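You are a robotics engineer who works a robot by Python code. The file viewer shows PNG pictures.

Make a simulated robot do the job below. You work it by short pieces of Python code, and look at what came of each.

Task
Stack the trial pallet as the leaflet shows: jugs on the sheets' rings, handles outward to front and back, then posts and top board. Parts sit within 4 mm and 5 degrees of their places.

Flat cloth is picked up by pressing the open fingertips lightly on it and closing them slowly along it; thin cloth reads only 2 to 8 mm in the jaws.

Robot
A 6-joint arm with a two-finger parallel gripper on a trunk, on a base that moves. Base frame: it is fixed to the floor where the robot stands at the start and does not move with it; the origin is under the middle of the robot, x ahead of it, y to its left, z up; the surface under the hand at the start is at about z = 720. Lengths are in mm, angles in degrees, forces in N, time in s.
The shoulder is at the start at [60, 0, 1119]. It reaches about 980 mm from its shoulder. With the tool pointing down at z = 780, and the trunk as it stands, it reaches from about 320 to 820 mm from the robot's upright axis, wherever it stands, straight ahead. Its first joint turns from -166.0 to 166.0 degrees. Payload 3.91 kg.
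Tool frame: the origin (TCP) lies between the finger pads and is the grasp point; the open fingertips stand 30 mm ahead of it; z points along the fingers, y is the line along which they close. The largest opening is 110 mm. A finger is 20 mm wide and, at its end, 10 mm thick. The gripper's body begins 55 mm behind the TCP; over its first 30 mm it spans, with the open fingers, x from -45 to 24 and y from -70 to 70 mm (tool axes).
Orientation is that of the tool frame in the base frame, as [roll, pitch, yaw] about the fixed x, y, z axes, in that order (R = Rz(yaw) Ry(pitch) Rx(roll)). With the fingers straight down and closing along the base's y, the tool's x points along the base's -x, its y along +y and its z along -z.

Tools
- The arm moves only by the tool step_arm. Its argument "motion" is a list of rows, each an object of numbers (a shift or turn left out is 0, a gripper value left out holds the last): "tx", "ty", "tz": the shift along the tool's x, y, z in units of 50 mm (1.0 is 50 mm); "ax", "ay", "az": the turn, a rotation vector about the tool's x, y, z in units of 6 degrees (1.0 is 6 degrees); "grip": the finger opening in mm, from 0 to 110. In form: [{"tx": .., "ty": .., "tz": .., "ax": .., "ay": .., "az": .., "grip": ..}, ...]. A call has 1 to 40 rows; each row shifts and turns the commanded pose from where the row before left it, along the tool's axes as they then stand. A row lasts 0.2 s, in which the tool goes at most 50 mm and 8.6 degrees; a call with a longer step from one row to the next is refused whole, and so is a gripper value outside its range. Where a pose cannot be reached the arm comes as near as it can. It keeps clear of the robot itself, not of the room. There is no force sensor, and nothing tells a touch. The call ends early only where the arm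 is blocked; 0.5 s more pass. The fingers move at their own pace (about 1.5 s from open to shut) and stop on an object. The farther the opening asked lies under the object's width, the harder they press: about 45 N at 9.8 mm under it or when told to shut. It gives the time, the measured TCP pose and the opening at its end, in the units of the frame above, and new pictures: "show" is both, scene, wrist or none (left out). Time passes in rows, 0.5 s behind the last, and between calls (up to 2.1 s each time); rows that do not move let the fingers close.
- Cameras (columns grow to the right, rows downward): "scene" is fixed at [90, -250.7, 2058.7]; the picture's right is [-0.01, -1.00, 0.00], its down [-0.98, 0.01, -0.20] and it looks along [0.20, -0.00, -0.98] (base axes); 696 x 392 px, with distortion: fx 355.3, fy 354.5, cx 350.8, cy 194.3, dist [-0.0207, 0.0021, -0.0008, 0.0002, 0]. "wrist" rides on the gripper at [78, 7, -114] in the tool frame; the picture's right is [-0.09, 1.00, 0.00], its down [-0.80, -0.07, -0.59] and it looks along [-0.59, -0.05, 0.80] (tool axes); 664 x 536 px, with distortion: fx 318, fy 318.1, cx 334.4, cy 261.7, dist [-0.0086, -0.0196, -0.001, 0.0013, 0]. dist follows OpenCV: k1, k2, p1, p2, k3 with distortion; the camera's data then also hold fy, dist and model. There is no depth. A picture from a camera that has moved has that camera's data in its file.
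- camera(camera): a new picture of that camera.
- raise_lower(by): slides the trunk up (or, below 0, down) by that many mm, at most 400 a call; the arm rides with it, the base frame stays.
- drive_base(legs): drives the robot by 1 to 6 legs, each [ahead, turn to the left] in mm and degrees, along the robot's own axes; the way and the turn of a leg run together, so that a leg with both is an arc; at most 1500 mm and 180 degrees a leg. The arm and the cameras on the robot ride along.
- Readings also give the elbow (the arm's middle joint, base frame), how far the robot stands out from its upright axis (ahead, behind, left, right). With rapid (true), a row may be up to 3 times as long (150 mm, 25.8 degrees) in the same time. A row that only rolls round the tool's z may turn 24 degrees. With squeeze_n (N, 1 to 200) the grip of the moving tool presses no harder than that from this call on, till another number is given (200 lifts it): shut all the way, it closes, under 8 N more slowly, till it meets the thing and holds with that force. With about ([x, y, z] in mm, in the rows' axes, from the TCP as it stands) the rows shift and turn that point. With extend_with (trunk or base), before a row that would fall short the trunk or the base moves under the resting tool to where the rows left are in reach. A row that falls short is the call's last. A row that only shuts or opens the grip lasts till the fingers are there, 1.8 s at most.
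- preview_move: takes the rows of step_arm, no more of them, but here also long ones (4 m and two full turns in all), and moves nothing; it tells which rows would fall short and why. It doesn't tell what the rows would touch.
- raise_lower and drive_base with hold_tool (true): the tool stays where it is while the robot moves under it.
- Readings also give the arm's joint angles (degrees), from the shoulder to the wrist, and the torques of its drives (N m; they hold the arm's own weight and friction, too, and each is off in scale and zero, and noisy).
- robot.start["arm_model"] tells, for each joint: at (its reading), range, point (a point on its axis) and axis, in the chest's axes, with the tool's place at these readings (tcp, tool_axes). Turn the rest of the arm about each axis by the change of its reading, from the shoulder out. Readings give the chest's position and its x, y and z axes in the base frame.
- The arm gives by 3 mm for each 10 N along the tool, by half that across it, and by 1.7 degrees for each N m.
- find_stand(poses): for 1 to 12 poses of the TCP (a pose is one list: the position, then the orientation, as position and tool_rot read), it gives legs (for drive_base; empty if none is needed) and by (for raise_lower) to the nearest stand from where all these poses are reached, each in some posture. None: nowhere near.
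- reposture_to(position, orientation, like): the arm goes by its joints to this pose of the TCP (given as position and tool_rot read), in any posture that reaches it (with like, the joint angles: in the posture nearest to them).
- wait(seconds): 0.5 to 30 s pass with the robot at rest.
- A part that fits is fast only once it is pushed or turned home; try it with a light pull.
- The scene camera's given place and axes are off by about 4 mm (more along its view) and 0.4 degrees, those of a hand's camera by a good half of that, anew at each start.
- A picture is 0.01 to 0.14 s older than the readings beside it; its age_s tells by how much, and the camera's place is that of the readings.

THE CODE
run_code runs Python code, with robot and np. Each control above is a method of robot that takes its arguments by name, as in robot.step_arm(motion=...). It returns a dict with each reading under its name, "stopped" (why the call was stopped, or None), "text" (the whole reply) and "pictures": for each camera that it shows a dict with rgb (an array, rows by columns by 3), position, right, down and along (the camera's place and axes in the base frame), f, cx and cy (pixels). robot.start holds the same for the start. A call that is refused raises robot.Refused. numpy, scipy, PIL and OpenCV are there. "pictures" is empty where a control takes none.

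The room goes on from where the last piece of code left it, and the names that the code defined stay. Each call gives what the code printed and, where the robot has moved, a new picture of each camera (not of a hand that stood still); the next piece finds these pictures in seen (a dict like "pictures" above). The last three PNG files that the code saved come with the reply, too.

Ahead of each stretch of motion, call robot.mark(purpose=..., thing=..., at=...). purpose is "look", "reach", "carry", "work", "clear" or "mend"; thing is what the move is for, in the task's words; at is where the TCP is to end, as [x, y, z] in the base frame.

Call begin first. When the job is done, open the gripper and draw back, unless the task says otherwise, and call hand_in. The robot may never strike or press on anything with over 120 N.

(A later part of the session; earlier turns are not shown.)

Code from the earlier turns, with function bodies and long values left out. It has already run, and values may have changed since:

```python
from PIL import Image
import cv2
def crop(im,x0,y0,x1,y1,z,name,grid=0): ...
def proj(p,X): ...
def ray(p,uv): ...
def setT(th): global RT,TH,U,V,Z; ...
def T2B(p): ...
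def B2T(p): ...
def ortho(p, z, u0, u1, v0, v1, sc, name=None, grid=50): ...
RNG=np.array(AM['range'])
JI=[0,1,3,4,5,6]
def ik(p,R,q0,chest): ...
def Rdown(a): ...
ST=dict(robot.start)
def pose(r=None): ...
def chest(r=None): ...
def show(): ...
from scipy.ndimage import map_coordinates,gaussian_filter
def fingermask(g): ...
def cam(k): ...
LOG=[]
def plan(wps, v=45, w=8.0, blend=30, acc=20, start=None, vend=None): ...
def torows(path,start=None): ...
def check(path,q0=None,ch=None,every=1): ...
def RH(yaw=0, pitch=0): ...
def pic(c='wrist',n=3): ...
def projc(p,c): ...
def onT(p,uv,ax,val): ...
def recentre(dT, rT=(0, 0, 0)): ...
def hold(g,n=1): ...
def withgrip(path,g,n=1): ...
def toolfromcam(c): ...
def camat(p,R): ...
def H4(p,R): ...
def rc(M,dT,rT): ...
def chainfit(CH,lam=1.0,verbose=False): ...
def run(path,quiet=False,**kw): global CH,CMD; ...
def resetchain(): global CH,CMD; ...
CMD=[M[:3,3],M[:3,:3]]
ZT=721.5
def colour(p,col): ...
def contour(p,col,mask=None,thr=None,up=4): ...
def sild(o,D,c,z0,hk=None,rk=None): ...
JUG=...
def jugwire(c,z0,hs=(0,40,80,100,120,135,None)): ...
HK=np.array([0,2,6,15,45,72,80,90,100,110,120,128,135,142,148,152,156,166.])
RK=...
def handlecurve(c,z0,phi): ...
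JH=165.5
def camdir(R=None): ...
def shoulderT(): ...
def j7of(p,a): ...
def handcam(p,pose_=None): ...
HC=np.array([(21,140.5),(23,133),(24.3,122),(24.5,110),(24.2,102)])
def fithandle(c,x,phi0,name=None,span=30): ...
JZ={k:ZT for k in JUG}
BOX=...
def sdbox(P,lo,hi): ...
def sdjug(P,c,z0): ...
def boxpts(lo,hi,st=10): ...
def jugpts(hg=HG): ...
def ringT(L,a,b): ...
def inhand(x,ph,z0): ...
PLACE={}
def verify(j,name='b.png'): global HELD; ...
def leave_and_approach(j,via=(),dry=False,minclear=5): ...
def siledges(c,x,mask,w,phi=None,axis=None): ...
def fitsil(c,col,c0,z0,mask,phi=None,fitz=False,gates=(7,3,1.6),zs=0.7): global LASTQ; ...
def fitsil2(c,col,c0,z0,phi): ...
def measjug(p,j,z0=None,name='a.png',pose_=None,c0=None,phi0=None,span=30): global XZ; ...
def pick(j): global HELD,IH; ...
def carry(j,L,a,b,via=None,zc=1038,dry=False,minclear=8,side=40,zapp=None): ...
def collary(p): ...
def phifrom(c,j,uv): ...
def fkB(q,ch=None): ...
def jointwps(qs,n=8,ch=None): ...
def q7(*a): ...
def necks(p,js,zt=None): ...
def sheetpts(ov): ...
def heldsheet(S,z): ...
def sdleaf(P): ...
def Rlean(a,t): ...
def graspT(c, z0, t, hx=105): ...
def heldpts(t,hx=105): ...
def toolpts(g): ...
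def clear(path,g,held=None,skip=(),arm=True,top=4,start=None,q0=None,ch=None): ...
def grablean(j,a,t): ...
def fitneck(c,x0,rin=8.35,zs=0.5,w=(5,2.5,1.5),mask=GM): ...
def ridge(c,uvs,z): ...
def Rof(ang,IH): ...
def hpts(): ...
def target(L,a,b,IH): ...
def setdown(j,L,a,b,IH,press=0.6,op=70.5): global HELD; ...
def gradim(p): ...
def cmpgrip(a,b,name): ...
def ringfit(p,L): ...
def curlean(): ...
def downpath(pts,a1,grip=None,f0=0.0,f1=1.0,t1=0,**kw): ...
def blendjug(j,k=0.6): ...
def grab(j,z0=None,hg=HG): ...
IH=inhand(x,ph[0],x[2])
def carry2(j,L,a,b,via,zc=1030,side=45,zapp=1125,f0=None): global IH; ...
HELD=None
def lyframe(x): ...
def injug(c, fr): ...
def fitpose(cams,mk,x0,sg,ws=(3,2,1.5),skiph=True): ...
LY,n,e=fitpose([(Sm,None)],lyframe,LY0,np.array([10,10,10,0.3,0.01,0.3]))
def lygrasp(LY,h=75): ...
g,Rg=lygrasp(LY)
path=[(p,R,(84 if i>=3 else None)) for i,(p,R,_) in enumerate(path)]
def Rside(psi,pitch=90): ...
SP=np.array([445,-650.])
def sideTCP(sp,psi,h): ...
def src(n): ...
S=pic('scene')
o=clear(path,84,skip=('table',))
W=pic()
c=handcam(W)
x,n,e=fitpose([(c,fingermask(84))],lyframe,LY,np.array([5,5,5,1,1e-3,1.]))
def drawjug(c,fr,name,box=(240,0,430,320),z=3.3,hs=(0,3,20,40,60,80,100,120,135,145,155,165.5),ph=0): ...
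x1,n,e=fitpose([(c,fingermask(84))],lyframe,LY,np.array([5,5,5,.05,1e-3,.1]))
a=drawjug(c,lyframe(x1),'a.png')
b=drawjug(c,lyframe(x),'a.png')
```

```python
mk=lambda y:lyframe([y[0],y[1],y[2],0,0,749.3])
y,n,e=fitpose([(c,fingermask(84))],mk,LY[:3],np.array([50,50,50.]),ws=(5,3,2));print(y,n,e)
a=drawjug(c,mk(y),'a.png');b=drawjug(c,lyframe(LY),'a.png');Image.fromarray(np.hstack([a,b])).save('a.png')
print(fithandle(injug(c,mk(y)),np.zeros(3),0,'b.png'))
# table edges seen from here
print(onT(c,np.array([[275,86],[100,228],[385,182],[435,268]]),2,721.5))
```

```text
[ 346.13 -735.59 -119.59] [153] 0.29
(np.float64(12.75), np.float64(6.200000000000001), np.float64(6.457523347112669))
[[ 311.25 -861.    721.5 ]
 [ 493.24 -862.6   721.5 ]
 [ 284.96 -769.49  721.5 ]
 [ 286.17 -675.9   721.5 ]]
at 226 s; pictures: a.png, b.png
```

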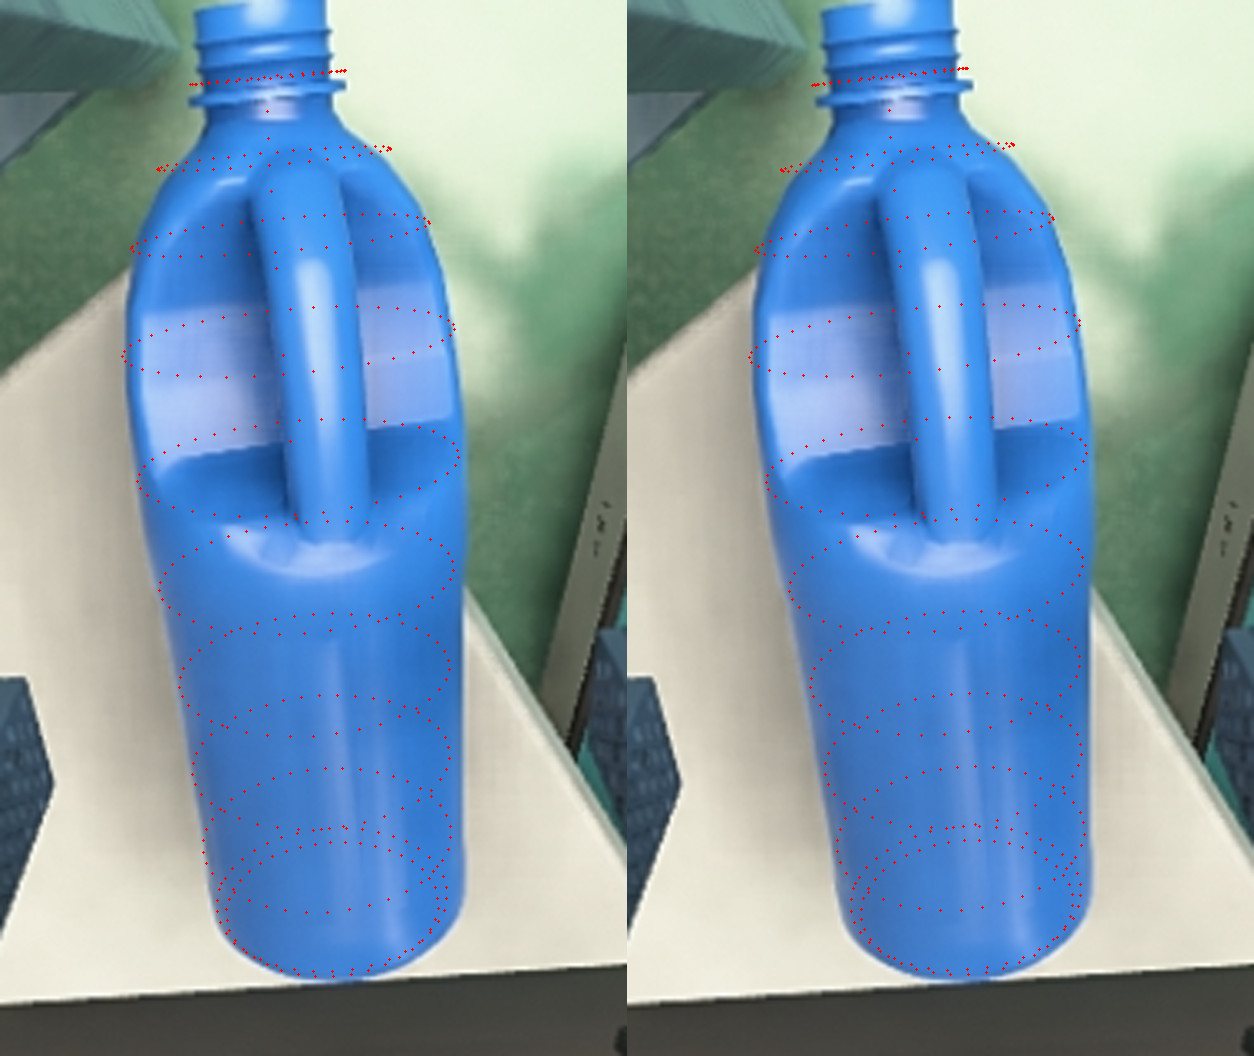

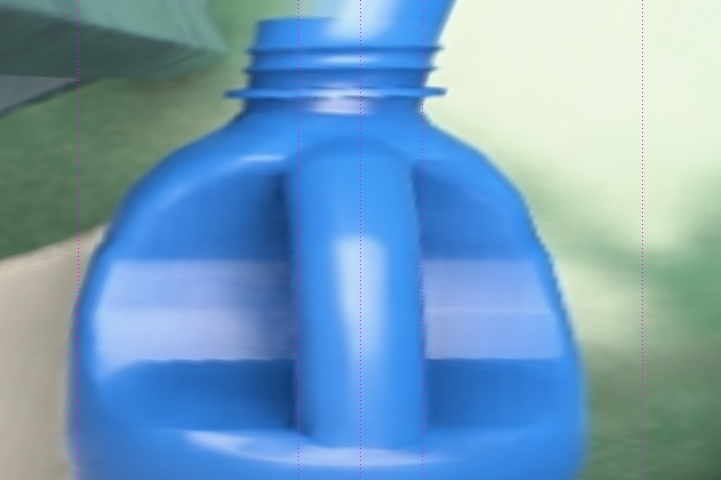

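```python
LY2=LY.copy();LY2[:2]+=B2T(CMD[1][:,1])[:2]*0.8;LY2[5]=749.7
o_,R_=lyframe(LY2);HGS=75;DZ=11
g=o_+R_[:,2]*HGS+DZ*Z;Rg=Rdown(LY2[2]);print(g)
def sidepts():
    P=[]
    for h in np.linspace(0,JH,18):
        r=max(np.interp(h,HK,RK),28.3 if h<105 else 0)
        for a in np.arange(16)*np.pi/8:P.append([h-HGS,r*np.cos(a),DZ+r*np.sin(a)])
    return np.array(P)
def sideTCP(sp,psi,h):return np.r_[sp,ZT+h]-DZ*B2T(Rside(psi)[:,2])
ch=chest();qg,_=ik(T2B(g),Rg,ST['joint angles'],ch)
print(RNG[JI], {k:(v.min(0),v.max(0)) for k,v in toolpts(56).items()})
for sp in [(445,-650),(400,-680),(430,-600),(380,-620),(480,-700)]:
  for psi in (-150,-135,-118.7,-100,-85):
    q=qg.copy()
    for s_ in np.linspace(0,1,12):
        R=Rside(LY2[2]+(psi-LY2[2])*min(1,2*s_),90*max(0,2*s_-1));p=g+(sideTCP(sp,psi,HGS)-g)*min(1,2*s_)+Z*150*np.sin(np.pi*s_)
        q,e=ik(T2B(p),R,q,ch)
    qt,e2=ik(T2B(np.r_[sp,ZT+118]),Rdown(psi),qg,ch)
    print(sp,psi,q[JI].round(),round(e,1),qt[JI].round())
```

```text
[ 307.84 -800.33  760.73]
[[-164.  164.]
 [ -84.  118.]
 [   2.  147.]
 [-164.  164.]
 [-115.  115.]
 [-172.  172.]] {'fing': (array([-10., -43., -62.]), array([10., 43., 30.])), 'body': (array([ -45.,  -57., -115.]), array([ 24.,  57., -55.])), 'cam': (array([  30.,  -10., -150.]), array([ 98.,  24., -98.]))}
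(445, -650) -150 [ 74.  84.  72. -56. 104. -19.] 0.0 [ 95.  45. 112.  -0.  22. -74.]
(445, -650) -135 [ 71.  81.  83. -66.  96. -14.] 0.0 [ 95.  45. 112.  -0.  22. -89.]
(445, -650) -118.7 [ 69.  79.  95. -80.  91.  -6.] 0.0 [  95.   45.  112.   -0.   22. -105.]
(445, -650) -100 [ 69.  78. 107. -98.  91.   4.] 0.0 [  95.   45.  112.   -0.   22. -124.]
(445, -650) -85 [  71.   78.  115. -115.   96.   12.] 0.0 [  95.   45.  112.   -0.   22. -139.]
(400, -680) -150 [ 79.  82.  79. -60. 100. -16.] 0.0 [101.  45. 114.  -0.  21. -81.]
(400, -680) -135 [ 76.  80.  90. -71.  94. -10.] 0.0 [101.  45. 114.  -0.  21. -96.]
(400, -680) -118.7 [ 75.  78. 101. -85.  90.  -1.] 0.0 [ 101.   45.  114.   -0.   21. -112.]
(400, -680) -100 [  75.   78.  112. -105.   92.    9.] 0.0 [ 101.   45.  114.   -0.   21. -131.]
(400, -680) -85 [  79.   79.  119. -122.  100.   15.] 0.0 [ 101.   45.  114.   -0.   21. -146.]
(430, -600) -150 [ 70.  82.  80. -51. 102. -14.] 0.0 [ 92.  43. 120.  -0.  17. -71.]
(430, -600) -135 [ 66.  80.  90. -61.  95.  -9.] 0.0 [ 92.  43. 120.  -0.  17. -86.]
(430, -600) -118.7 [ 64.  78. 100. -74.  91.  -2.] 0.0 [  92.   43.  120.   -0.   17. -102.]
(430, -600) -100 [ 63.  78. 111. -92.  90.   9.] 0.0 [  92.   43.  120.   -0.   17. -121.]
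(430, -600) -85 [  64.   79.  119. -108.   95.   17.] 0.0 [  92.   43.  120.   -0.   17. -136.]
(380, -620) -150 [ 74.  80.  88. -54.  97.  -9.] 0.0 [ 98.  41. 124.  -0.  14. -77.]
(380, -620) -135 [ 71.  78.  97. -65.  92.  -4.] 0.0 [ 98.  41. 124.  -0.  14. -92.]
(380, -620) -118.7 [ 68.  78. 107. -79.  89.   5.] 0.0 [  98.   41.  124.   -0.   14. -109.]
(380, -620) -100 [ 68.  78. 117. -97.  92.  16.] 0.0 [  98.   41.  124.   -0.   14. -127.]
(380, -620) -85 [  70.   80.  124. -113.  100.   22.] 0.0 [  98.   41.  124.   -0.   14. -142.]
(480, -700) -150 [ 77.  90.  57. -61. 108. -29.] 0.0 [ 96.  50. 100.  -0.  30. -75.]
(480, -700) -135 [ 75.  85.  71. -71.  98. -23.] 0.0 [ 96.  50. 100.  -0.  30. -90.]
(480, -700) -118.7 [ 73.  81.  85. -84.  92. -14.] 0.0 [  96.   50.  100.   -0.   30. -107.]
(480, -700) -100 [  74.   78.   99. -103.   89.   -3.] 0.0 [  96.   50.  100.   -0.   30. -125.]
(480, -700) -85 [  76.   78.  107. -121.   92.    4.] 0.0 [  96.   50.  100.   -0.   30. -140.]
at 226 s; pictures: none, as the robot has not moved
```

```python
path=plan([(T2B(g+Z*20),Rg),(T2B(g),Rg)],v=25,acc=12,blend=5)
assert check(path)[0];o=clear(path,84)
assert o[0][0]>5
robot.mark(purpose='mend',thing='fallen blue jug',at=T2B(g).tolist())
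run(withgrip(path,0),squeeze_n=35)
W=pic();c=handcam(W);drawjug(c,lyframe(LY2),'a.png',box=(200,0,470,320),z=3)
```

```text
check True rows 5 min [ 117.   52.   99.   -0.   22. -128.] max [ 117.   59.  102.   -0.   26. -128.] end [ 117.   59.   99.   -0.   22. -128.] maxstep [0. 2. 1. 0. 2. 0.] 0.0
clear [(9.2, 'fing', 'table', 5.0), (18.7, 'cam', 'other', 4.5), (51.1, 'body', 'other', 2.0), (63.3, 'fing', 'other', 0.5)]
  rows 6 t 228.9 TCP [ 307.84 -801.37  760.1 ] read-cmd [ 0.   -1.04 -0.63] [ 0.18 -0.1  -0.01] grip 54.0 q [ 118   59   99    0   22 -128] cz 1118.6
at 229 s; pictures: scene, wrist, a.png
```

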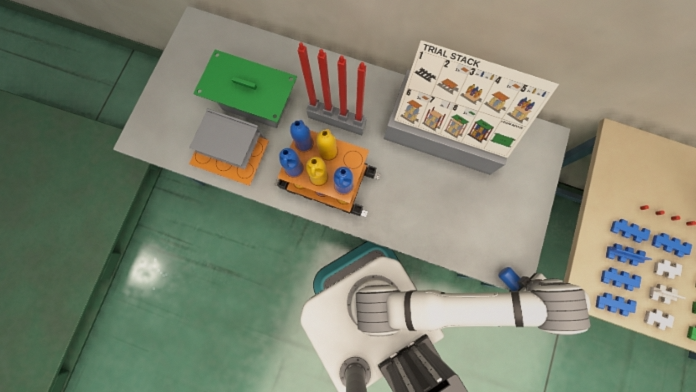

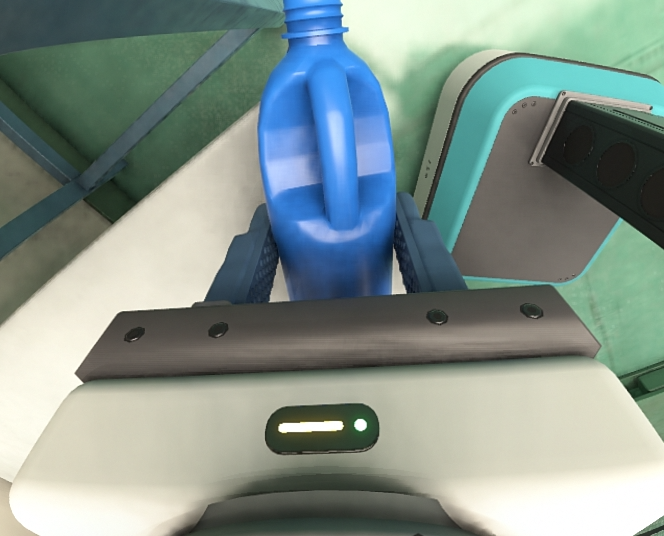

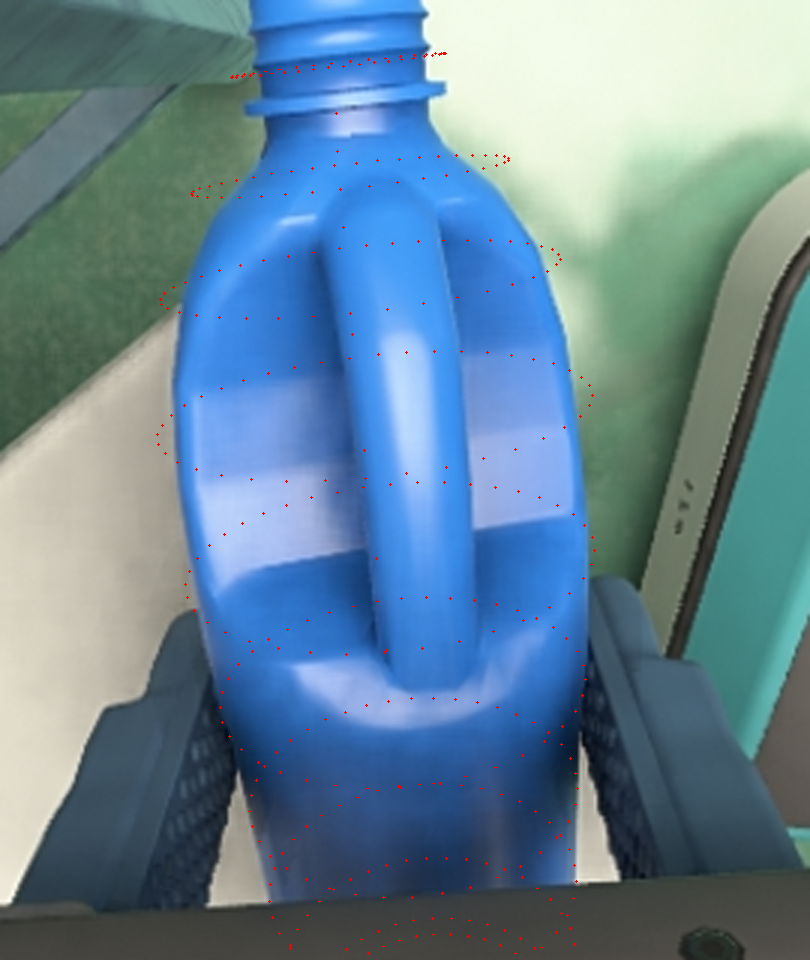

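```python
print([k for k in ST.keys()])
for l in LOG[-4:]:print(l[0],l[5]['joint torques'] if 'joint torques' in l[5] else None,l[5]['joint angles'],l[3])
hov=cv2.resize(b,(190,320),interpolation=cv2.INTER_AREA)
W2=pic('wrist',6)
A=cv2.resize(b[:300,100:450],None,fx=2.2,fy=2.2,interpolation=cv2.INTER_CUBIC)
B=crop(W2,255,0,375,100,6.6,'b.png',10)
Image.fromarray(np.hstack([A,B])).save('b.png')
```

```text
['stopped', 'text', 'time_s', 'position', 'tool_rot', 'grip_width', 'joint angles', 'joint torques', 'elbow', "joints allow a turn about the tool's z of", 'trunk travel left (down, up)', 'robot x, y, heading', 'stands out', 'chest position', 'chest axes', 'pictures']
216.4 [0.16, -23.92, 0.17, -5.92, 0.05, -0.01, -0.14] [104.8, 50.9, 0.0, 97.5, -0.2, 31.4, -149.8] [ 1.16  0.21 -0.4 ]
221.2 [0.02, -15.57, 0.18, -7.41, 0.09, -0.12, -0.14] [22.8, 17.3, 0.0, 114.5, -0.2, 48.3, -153.6] [-1.01 -0.15 -0.92]
225.8 [0.04, -23.46, 0.13, -4.78, -0.07, -0.15, -0.05] [117.4, 50.9, 0.0, 102.1, 0.3, 27.2, -128.3] [-0.79  0.16 -0.34]
228.9 [0.15, -23.32, 0.1, -4.47, -0.07, -0.05, -0.06] [117.5, 58.8, 0.0, 99.0, 0.4, 22.3, -128.5] [ 0.   -1.04 -0.63]
at 229 s; pictures: b.png
```

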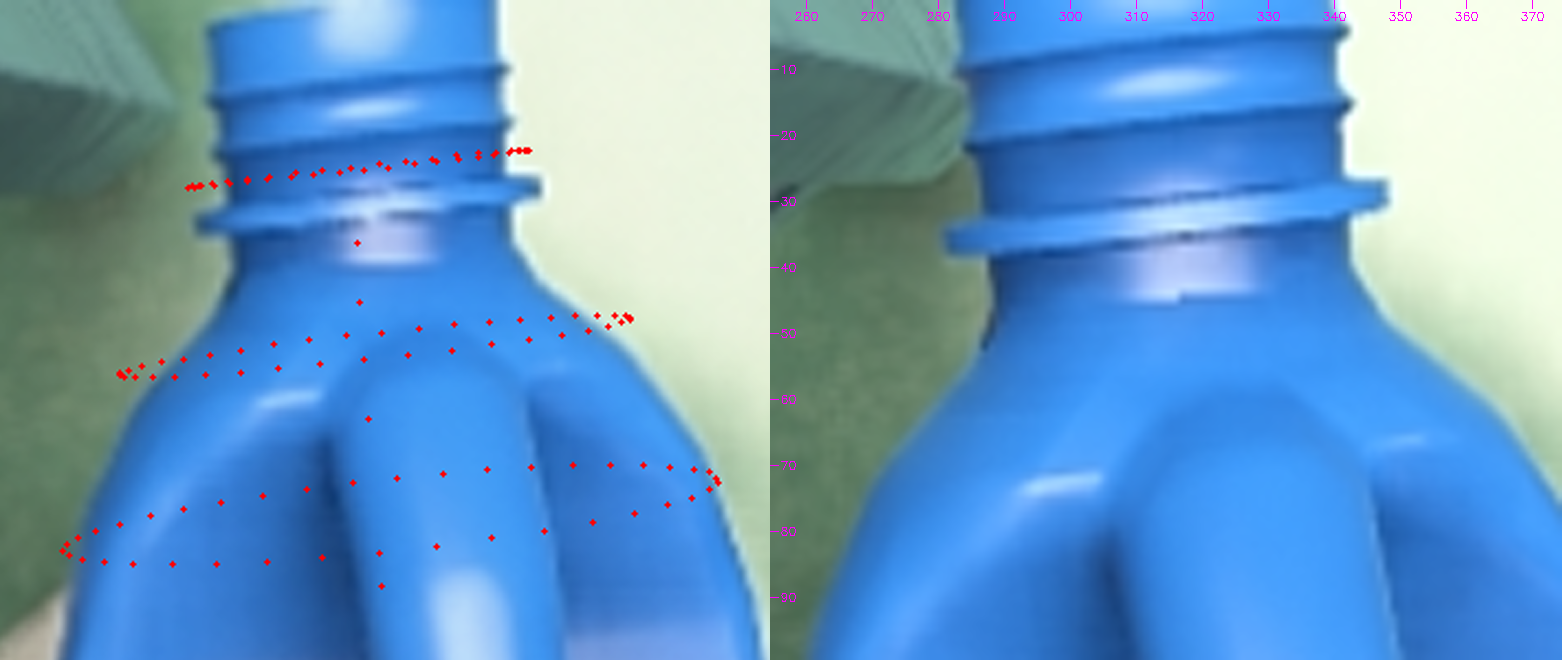

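```python
S2=pic('scene',5)
A=crop(S,485,255,545,315,10,'a.png',10);B=crop(S2,485,255,545,315,10,'a.png',10)
Image.fromarray(np.hstack([A,B])).save('a.png')
print(fkB(np.array(ST['joint angles']))[0]-pose()[0], B2T(c['position']), B2T(W2['position']), W2['f'],c['f'],W2['cx'],W2['cy'])
print(onT(handcam(W2),np.array([[255,103],[100,226],[0,297],[400,213]]),2,721.5))
crop(W2,0,0,664,536,1.8,'b.png',50);
```

```text
[-0.47 -0.58  0.18] [ 264.21 -865.47  875.2 ] [ 263.13 -866.11  876.2 ] 318.0 318.0 334.4 261.7
[[ 308.75 -862.02  721.5 ]
 [ 424.23 -864.09  721.5 ]
 [ 537.82 -872.69  721.5 ]
 [ 280.19 -777.63  721.5 ]]
at 229 s; pictures: a.png, b.png
```

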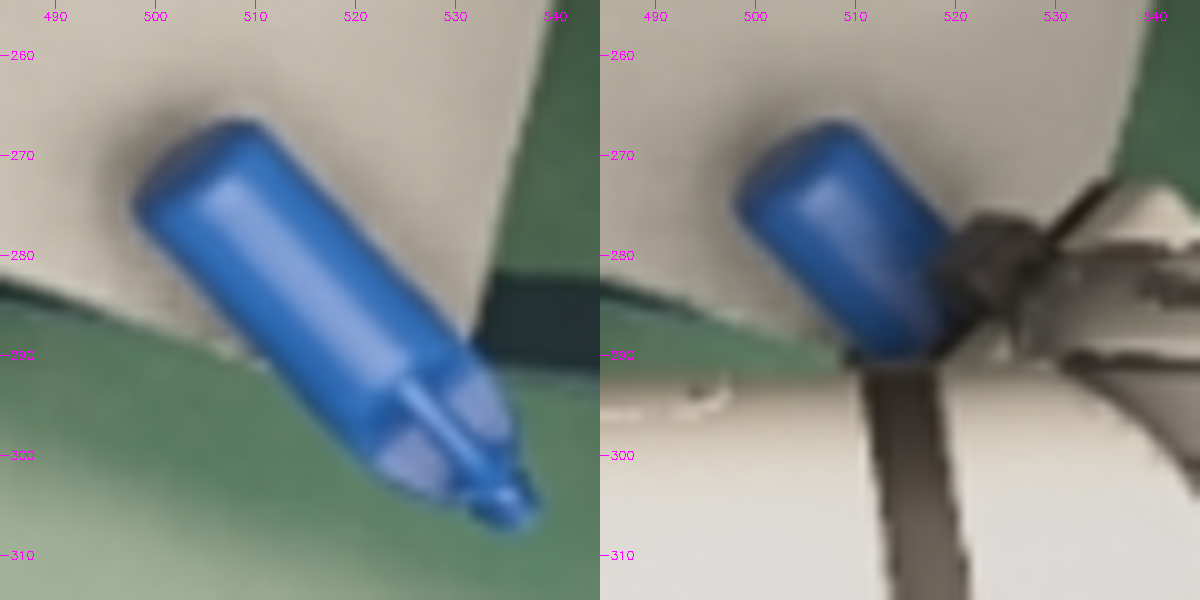

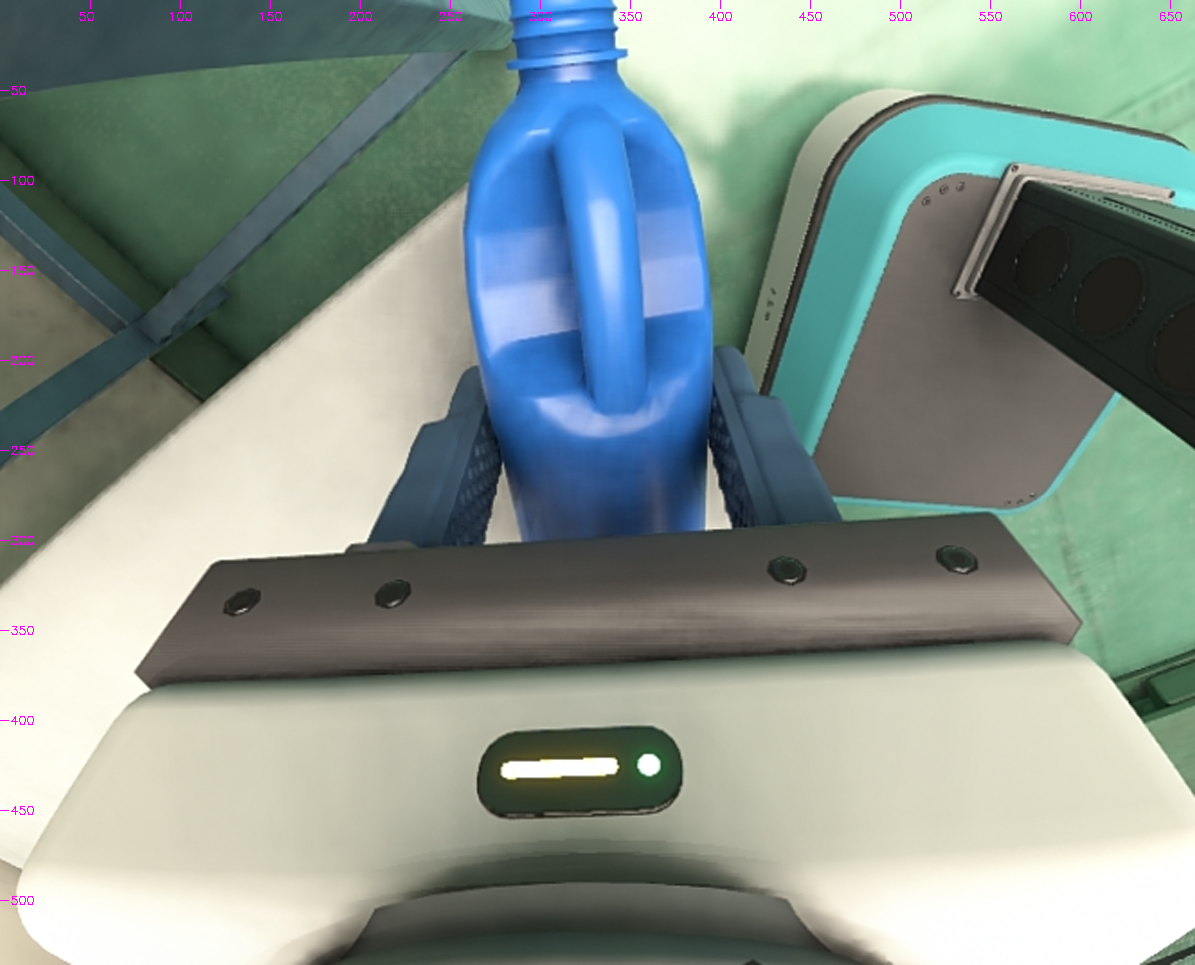

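```python
def bluew(im,rows,x0,x1):
    im=im.astype(float);f=(im[...,2]-im[...,0]);out=[]
    for y in rows:
        pr=gaussian_filter(f[y,x0:x1],0.7);m=pr>45;idx=np.where(m)[0]
        from scipy.ndimage import label
        lb,n=label(m);k=np.bincount(lb)[1:].argmax()+1;idx=np.where(lb==k)[0];l,r=idx[0],idx[-1]
        if l<4 or r>len(pr)-5:continue
        def sub(i,s):
            hi=pr[i+3*s];lo=pr[i-4*s] if 0<=i-4*s<len(pr) else 0;t=(hi+lo)/2;xs=np.arange(i-4*s,i+4*s,s);xs=xs[(xs>=0)&(xs<len(pr))];v=pr[xs];j=np.argmax(v>t)
            return xs[j-1]+(t-v[j-1])/(v[j]-v[j-1])*s
        out.append((y,x0+sub(l,1),x0+sub(r,-1)))
    return np.array(out)
hv=cv2.resize(cv2.medianBlur(b,7),(190,320),interpolation=cv2.INTER_AREA)
Eh=bluew(hv,range(4,280,6),25,170);Eh[:,1:]+=240
En=bluew(W2['rgb'],list(range(4,190,6))+[280,286,292],245,410)
ch_=camat(LOG[-2][1],LOG[-2][2]);cn=handcam(W2);print(B2T(ch_['position']),B2T(cn['position']))
def rh(c,E):
    cj=injug(c,lyframe(LY2));O=B2T(cj['position']);o=[]
    for y,l,r in E:
        t_=[]
        for x in(l,r):
            D=B2T(ray(cj,np.array([[x,y]])))[0];t=-(O[:2]@D[:2])/(D[:2]@D[:2]);P=O+t*D;t_.append((P[2],np.hypot(*P[:2])))
        o.append(np.ravel(t_))
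    return np.array(o)
import matplotlib;matplotlib.use('Agg');import matplotlib.pyplot as plt
plt.figure(figsize=(11,6))
for c_,E,col in((ch_,Eh,'b'),(cn,En,'r')):
    o=rh(c_,E);plt.plot(o[:,0],o[:,1],col+'.-');plt.plot(o[:,2],o[:,3],col+'x-')
plt.plot(HK,RK,'k');plt.grid();plt.savefig('a.png')
```

```text
[ 264.89 -865.67  939.75] [ 264.21 -865.47  875.2 ]
Traceback (most recent call last):
  File "code99", line 26, in <module>
    import matplotlib;matplotlib.use('Agg');import matplotlib.pyplot as plt
    ^^^^^^^^^^^^^^^^^
ModuleNotFoundError: No module named 'matplotlib'
at 229 s; pictures: none, as the robot has not moved
```

```python
oh=rh(ch_,Eh);on=rh(cn,En)
for h in (35,40,45,50,90,95,100,105,110,115,120,125,130,135,140,145,150,160):
    f=lambda o,k:np.interp(h,o[::-1,k],o[::-1,k+1])
    print(h,'hover %.1f %.1f  now %.1f %.1f  ratio %.3f model %.1f'%(f(oh,0),f(oh,2),f(on,0),f(on,2),(f(on,0)+f(on,2))/(f(oh,0)+f(oh,2)),np.interp(h,HK,RK)))
print(on[-6:])
```

```text
35 hover 28.8 27.3  now 15.8 26.5  ratio 0.753 model 27.0
40 hover 28.9 27.3  now 15.7 26.5  ratio 0.751 model 26.9
45 hover 28.9 27.4  now 15.1 10.1  ratio 0.448 model 26.8
50 hover 28.9 27.4  now 16.2 11.5  ratio 0.493 model 26.8
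90 hover 29.5 28.4  now 23.8 24.2  ratio 0.829 model 28.2
95 hover 29.3 28.2  now 24.6 25.8  ratio 0.876 model 28.2
100 hover 29.0 28.1  now 25.5 27.3  ratio 0.924 model 28.1
105 hover 28.8 27.9  now 26.4 27.0  ratio 0.940 model 28.0
110 hover 28.6 27.4  now 26.1 26.4  ratio 0.939 model 27.9
115 hover 28.3 26.8  now 25.7 25.8  ratio 0.935 model 27.6
120 hover 27.4 25.9  now 24.9 25.0  ratio 0.936 model 27.2
125 hover 26.5 25.0  now 24.1 24.2  ratio 0.937 model 26.3
130 hover 24.9 23.6  now 22.4 22.8  ratio 0.932 model 25.1
135 hover 23.0 21.8  now 20.7 21.1  ratio 0.933 model 23.3
140 hover 20.1 18.8  now 17.5 18.0  ratio 0.912 model 20.9
145 hover 15.4 14.0  now 12.5 13.1  ratio 0.873 model 17.7
150 hover 10.3 9.2  now 8.4 9.2  ratio 0.905 model 13.2
160 hover 9.8 8.7  now 8.4 9.5  ratio 0.968 model 10.6
[[110.18  26.11 104.64  27.01]
 [107.79  26.25 102.18  27.17]
 [105.36  26.42  99.66  27.27]
 [ 52.01  17.17  47.11  10.63]
 [ 47.2   14.88  43.01   9.54]
 [ 39.07  15.77  40.93  26.52]]
at 229 s; pictures: none, as the robot has not moved
```

```python
PN=[CMD[0].copy(),CMD[1].copy()];WN=W2
path=plan([(CMD[0]+Z*65,CMD[1])],v=25,acc=10)
robot.mark(purpose='mend',thing='fallen blue jug',at=T2B(sideTCP((430,-600),-135,HGS)).tolist())
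run(path);W3=pic('wrist',4);print(ST['joint torques'])
Image.fromarray(np.hstack([WN['rgb'],W3['rgb']])).save('a.png');cmpgrip(WN,W3,'b.png')
```

```text
rows 5 t 230.2 TCP [ 307.38 -799.84  826.5 ] read-cmd [-0.51  0.65  0.98] [ 0.16 -0.08 -0.01] grip 54.0 q [ 117   51  102    0   27 -128] cz 1118.6
[0.4, -22.38, 0.15, -5.27, 0.04, 0.02, -0.16]
at 230 s; pictures: scene, wrist, a.png, b.png
```

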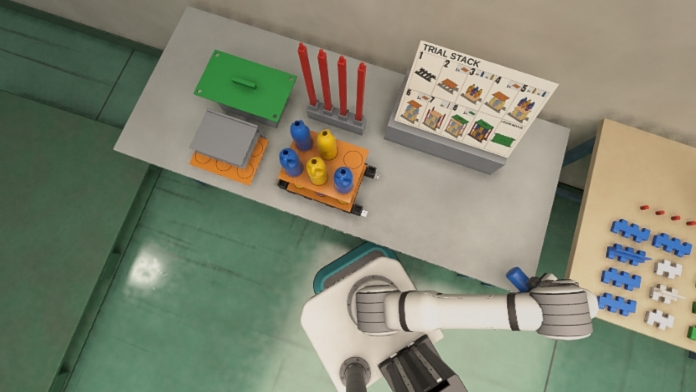

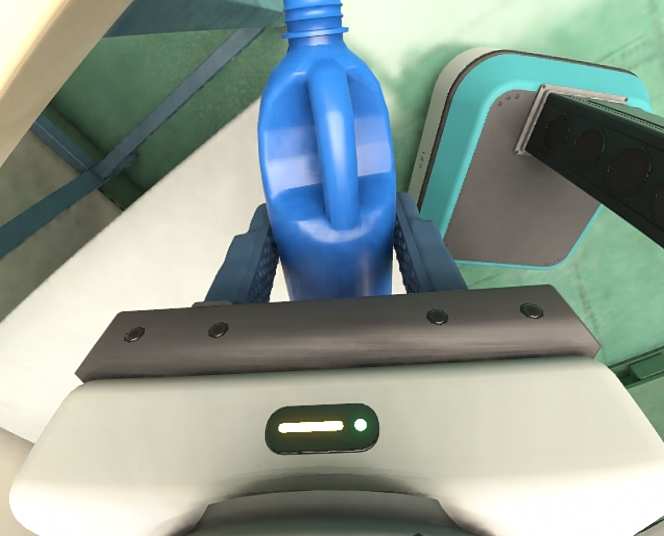

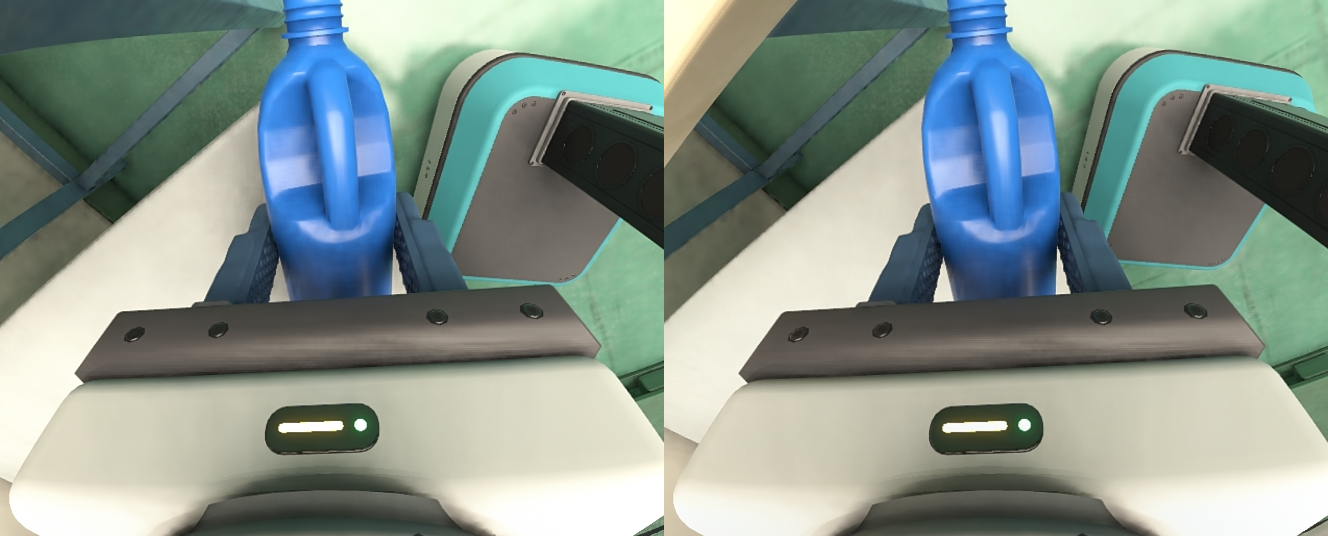

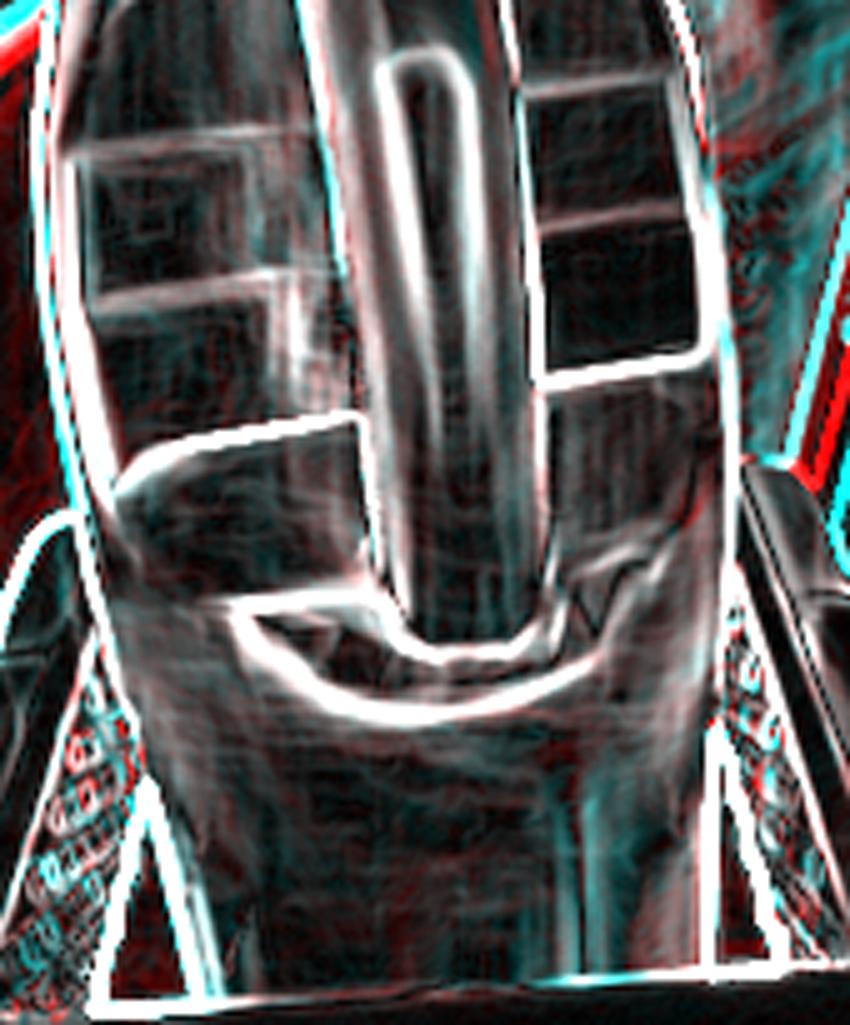

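```python
cN=handcam(WN,PN);c3=handcam(W3)
ims=[]
for zz in (0,):
    A=ortho(cN,zz,-300,1100,-1100,300,0.6);B=ortho(c3,zz,-300,1100,-1100,300,0.6)
    ga=gradim(dict(rgb=A));gb=gradim(dict(rgb=B))
    Image.fromarray(np.hstack([A,np.stack([ga,gb,gb],-1)]).astype(np.uint8)).save('a.png')
A=ortho(cN,721.5,250,800,-900,-500,2);B=ortho(c3,721.5,250,800,-900,-500,2)
Image.fromarray(np.hstack([A,B])).save('b.png')
```

```text
at 230 s; pictures: a.png, b.png
```

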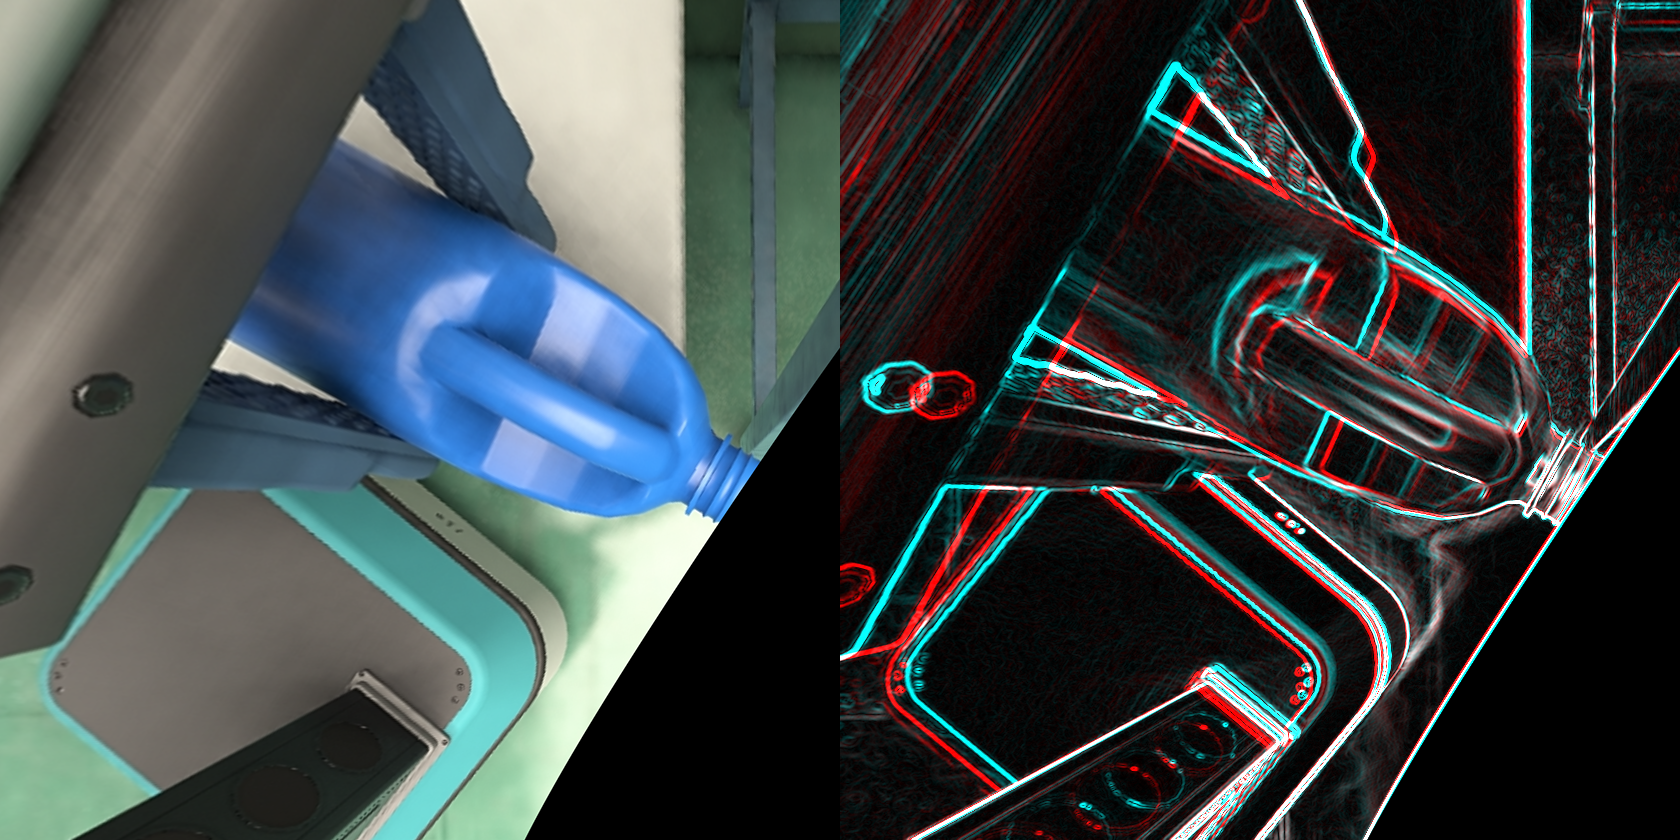

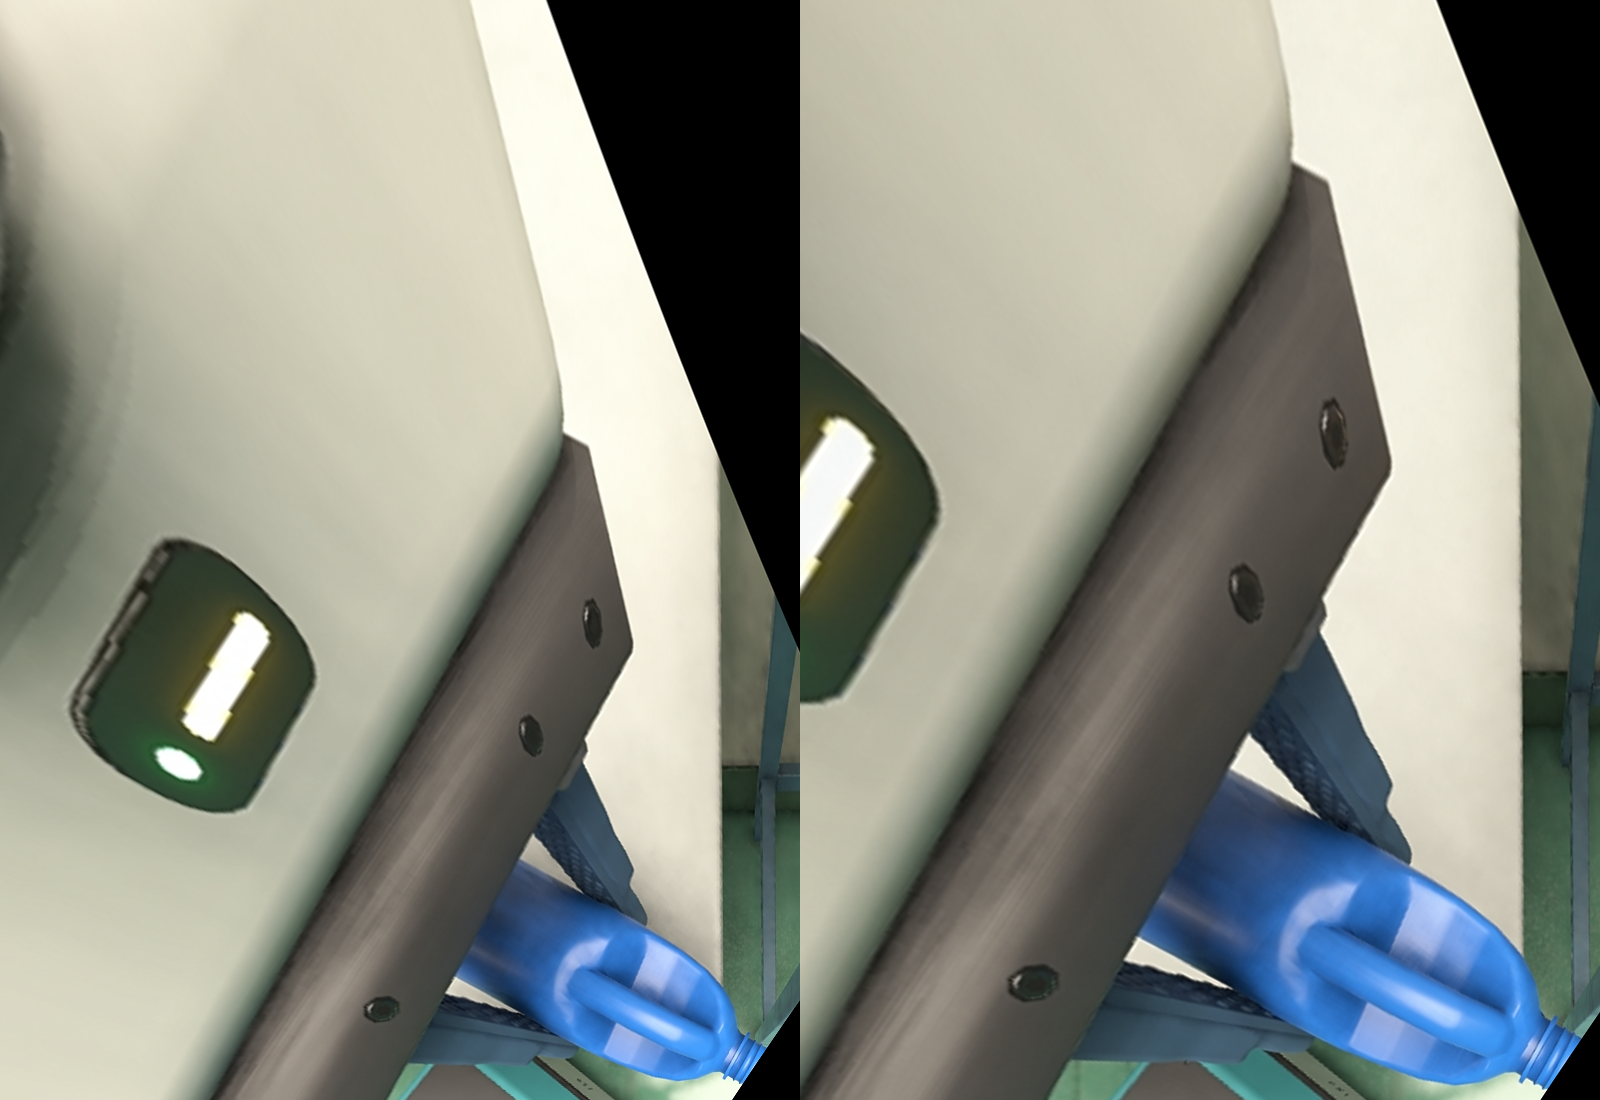

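```python
HGS=77.5;DZ=14;PSI=-135;SP=np.array([430.,-610])
q0=np.array(ST['joint angles']);ch=chest()
qe,e=ik(T2B(sideTCP(SP,PSI,HGS+45)),Rside(PSI),q7(66,80,90,-61,95,-9),ch);print(qe[JI],e)
qm=(q0+qe)/2
wps=jointwps([q0,qe],14,ch)
wps=[(p+Z*35*np.sin(np.pi*(i+1)/14),R) for i,(p,R) in enumerate(wps)]
wps+=[(T2B(sideTCP(SP,PSI,HGS+8)),Rside(PSI))]
path=plan(wps,v=36,w=6.5,acc=10,blend=14)
ok,qq=check(path);o=clear(path,55,sidepts(),top=8)
for p_,R_,g_ in path[::2]:print(B2T(p_).round(),B2T(R_[:,2]).round(2),B2T(R_[:,0]).round(2))
pv=robot.preview_move(motion=torows(path));print(pv['text'][:400])
```

```text
[ 67.28  73.33  94.32 -62.14  95.86 -10.9 ] 1.6947012445290192e-13
check True rows 24 min [  67.   51.   90.  -62.   28. -126.] max [117.  78. 102.  -1.  96. -10.] end [ 67.  78.  90. -62.  95. -10.] maxstep [3. 3. 2. 4. 5. 8.] 0.0
clear [(8.0, 'held', 'table', 24.0), (23.4, 'held', 'other', 0.5), (33.5, 'wrist', 'table', 24.0), (40.5, 'body', 'table', 24.0), (47.5, 'j7', 'table', 24.0), (48.2, 'wrist', 'stand', 24.0), (49.5, 'fore', 'table', 24.0), (55.2, 'fing', 'table', 6.5)]
[ 310. -795.  825.] [-0.02  0.01 -1.  ] [-0.48 -0.88 -0.01]
[ 325. -762.  821.] [-0.12  0.1  -0.99] [-0.5  -0.87 -0.02]
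[ 338. -717.  820.] [-0.32  0.16 -0.94] [-0.52 -0.85  0.03]
[ 343. -684.  823.] [-0.51  0.14 -0.85] [-0.51 -0.84  0.17]
[ 346. -663.  827.] [-0.67  0.06 -0.74] [-0.46 -0.82  0.34]
[ 352. -649.  831.] [-0.78 -0.06 -0.62] [-0.36 -0.77  0.52]
[ 362. -640.  835.] [-0.84 -0.19 -0.5 ] [-0.25 -0.68  0.69]
[ 376. -632.  839.] [-0.86 -0.34 -0.38] [-0.14 -0.55  0.82]
[ 394. -624.  841.] [-0.85 -0.47 -0.25] [-0.06 -0.39  0.92]
[ 414. -614.  843.] [-0.79 -0.59 -0.13] [-0.01 -0.21  0.98]
[ 437. -602.  843.] [-0.72 -0.69 -0.02] [ 0.   -0.03  1.  ]
[ 440. -600.  813.] [-0.71 -0.71  0.  ] [ 0. -0.  1.]
every row is in reach
at 230 s; pictures: scene, wrist
```

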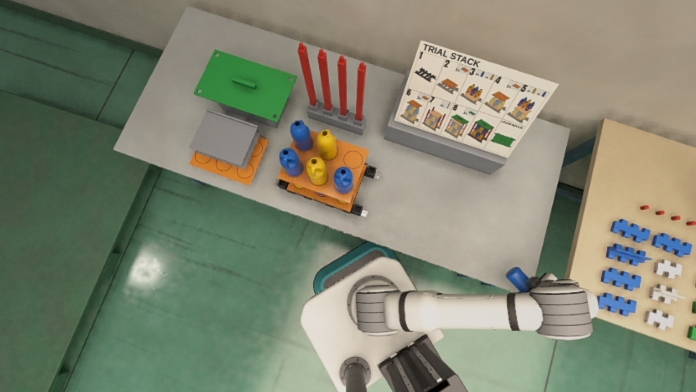

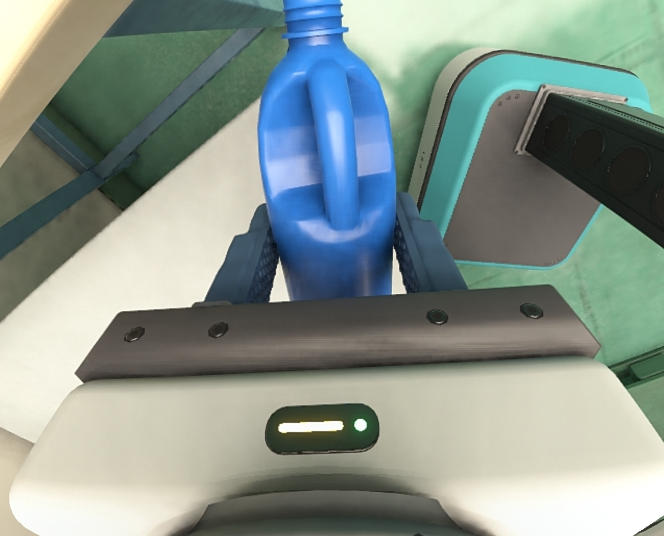

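```python
robot.mark(purpose='mend',thing='fallen blue jug',at=T2B(sideTCP(SP,PSI,HGS)).tolist())
run(path);W4=pic('wrist',4);print(ST['joint torques']);cmpgrip(W3,W4,'b.png')
S=pic('scene');crop(S,400,150,560,300,6,'a.png');
```

```text
rows 24 t 235.4 TCP [ 439.56 -599.11  807.5 ] read-cmd [-0.34  0.99  0.5 ] [ 0.16 -0.12  0.2 ] grip 53.8 q [ 67  78  90 -62  95 -10] cz 1118.6
[0.34, -24.28, 0.18, -1.99, -0.19, 1.11, -0.14]
at 235 s; pictures: scene, wrist, b.png, a.png
```

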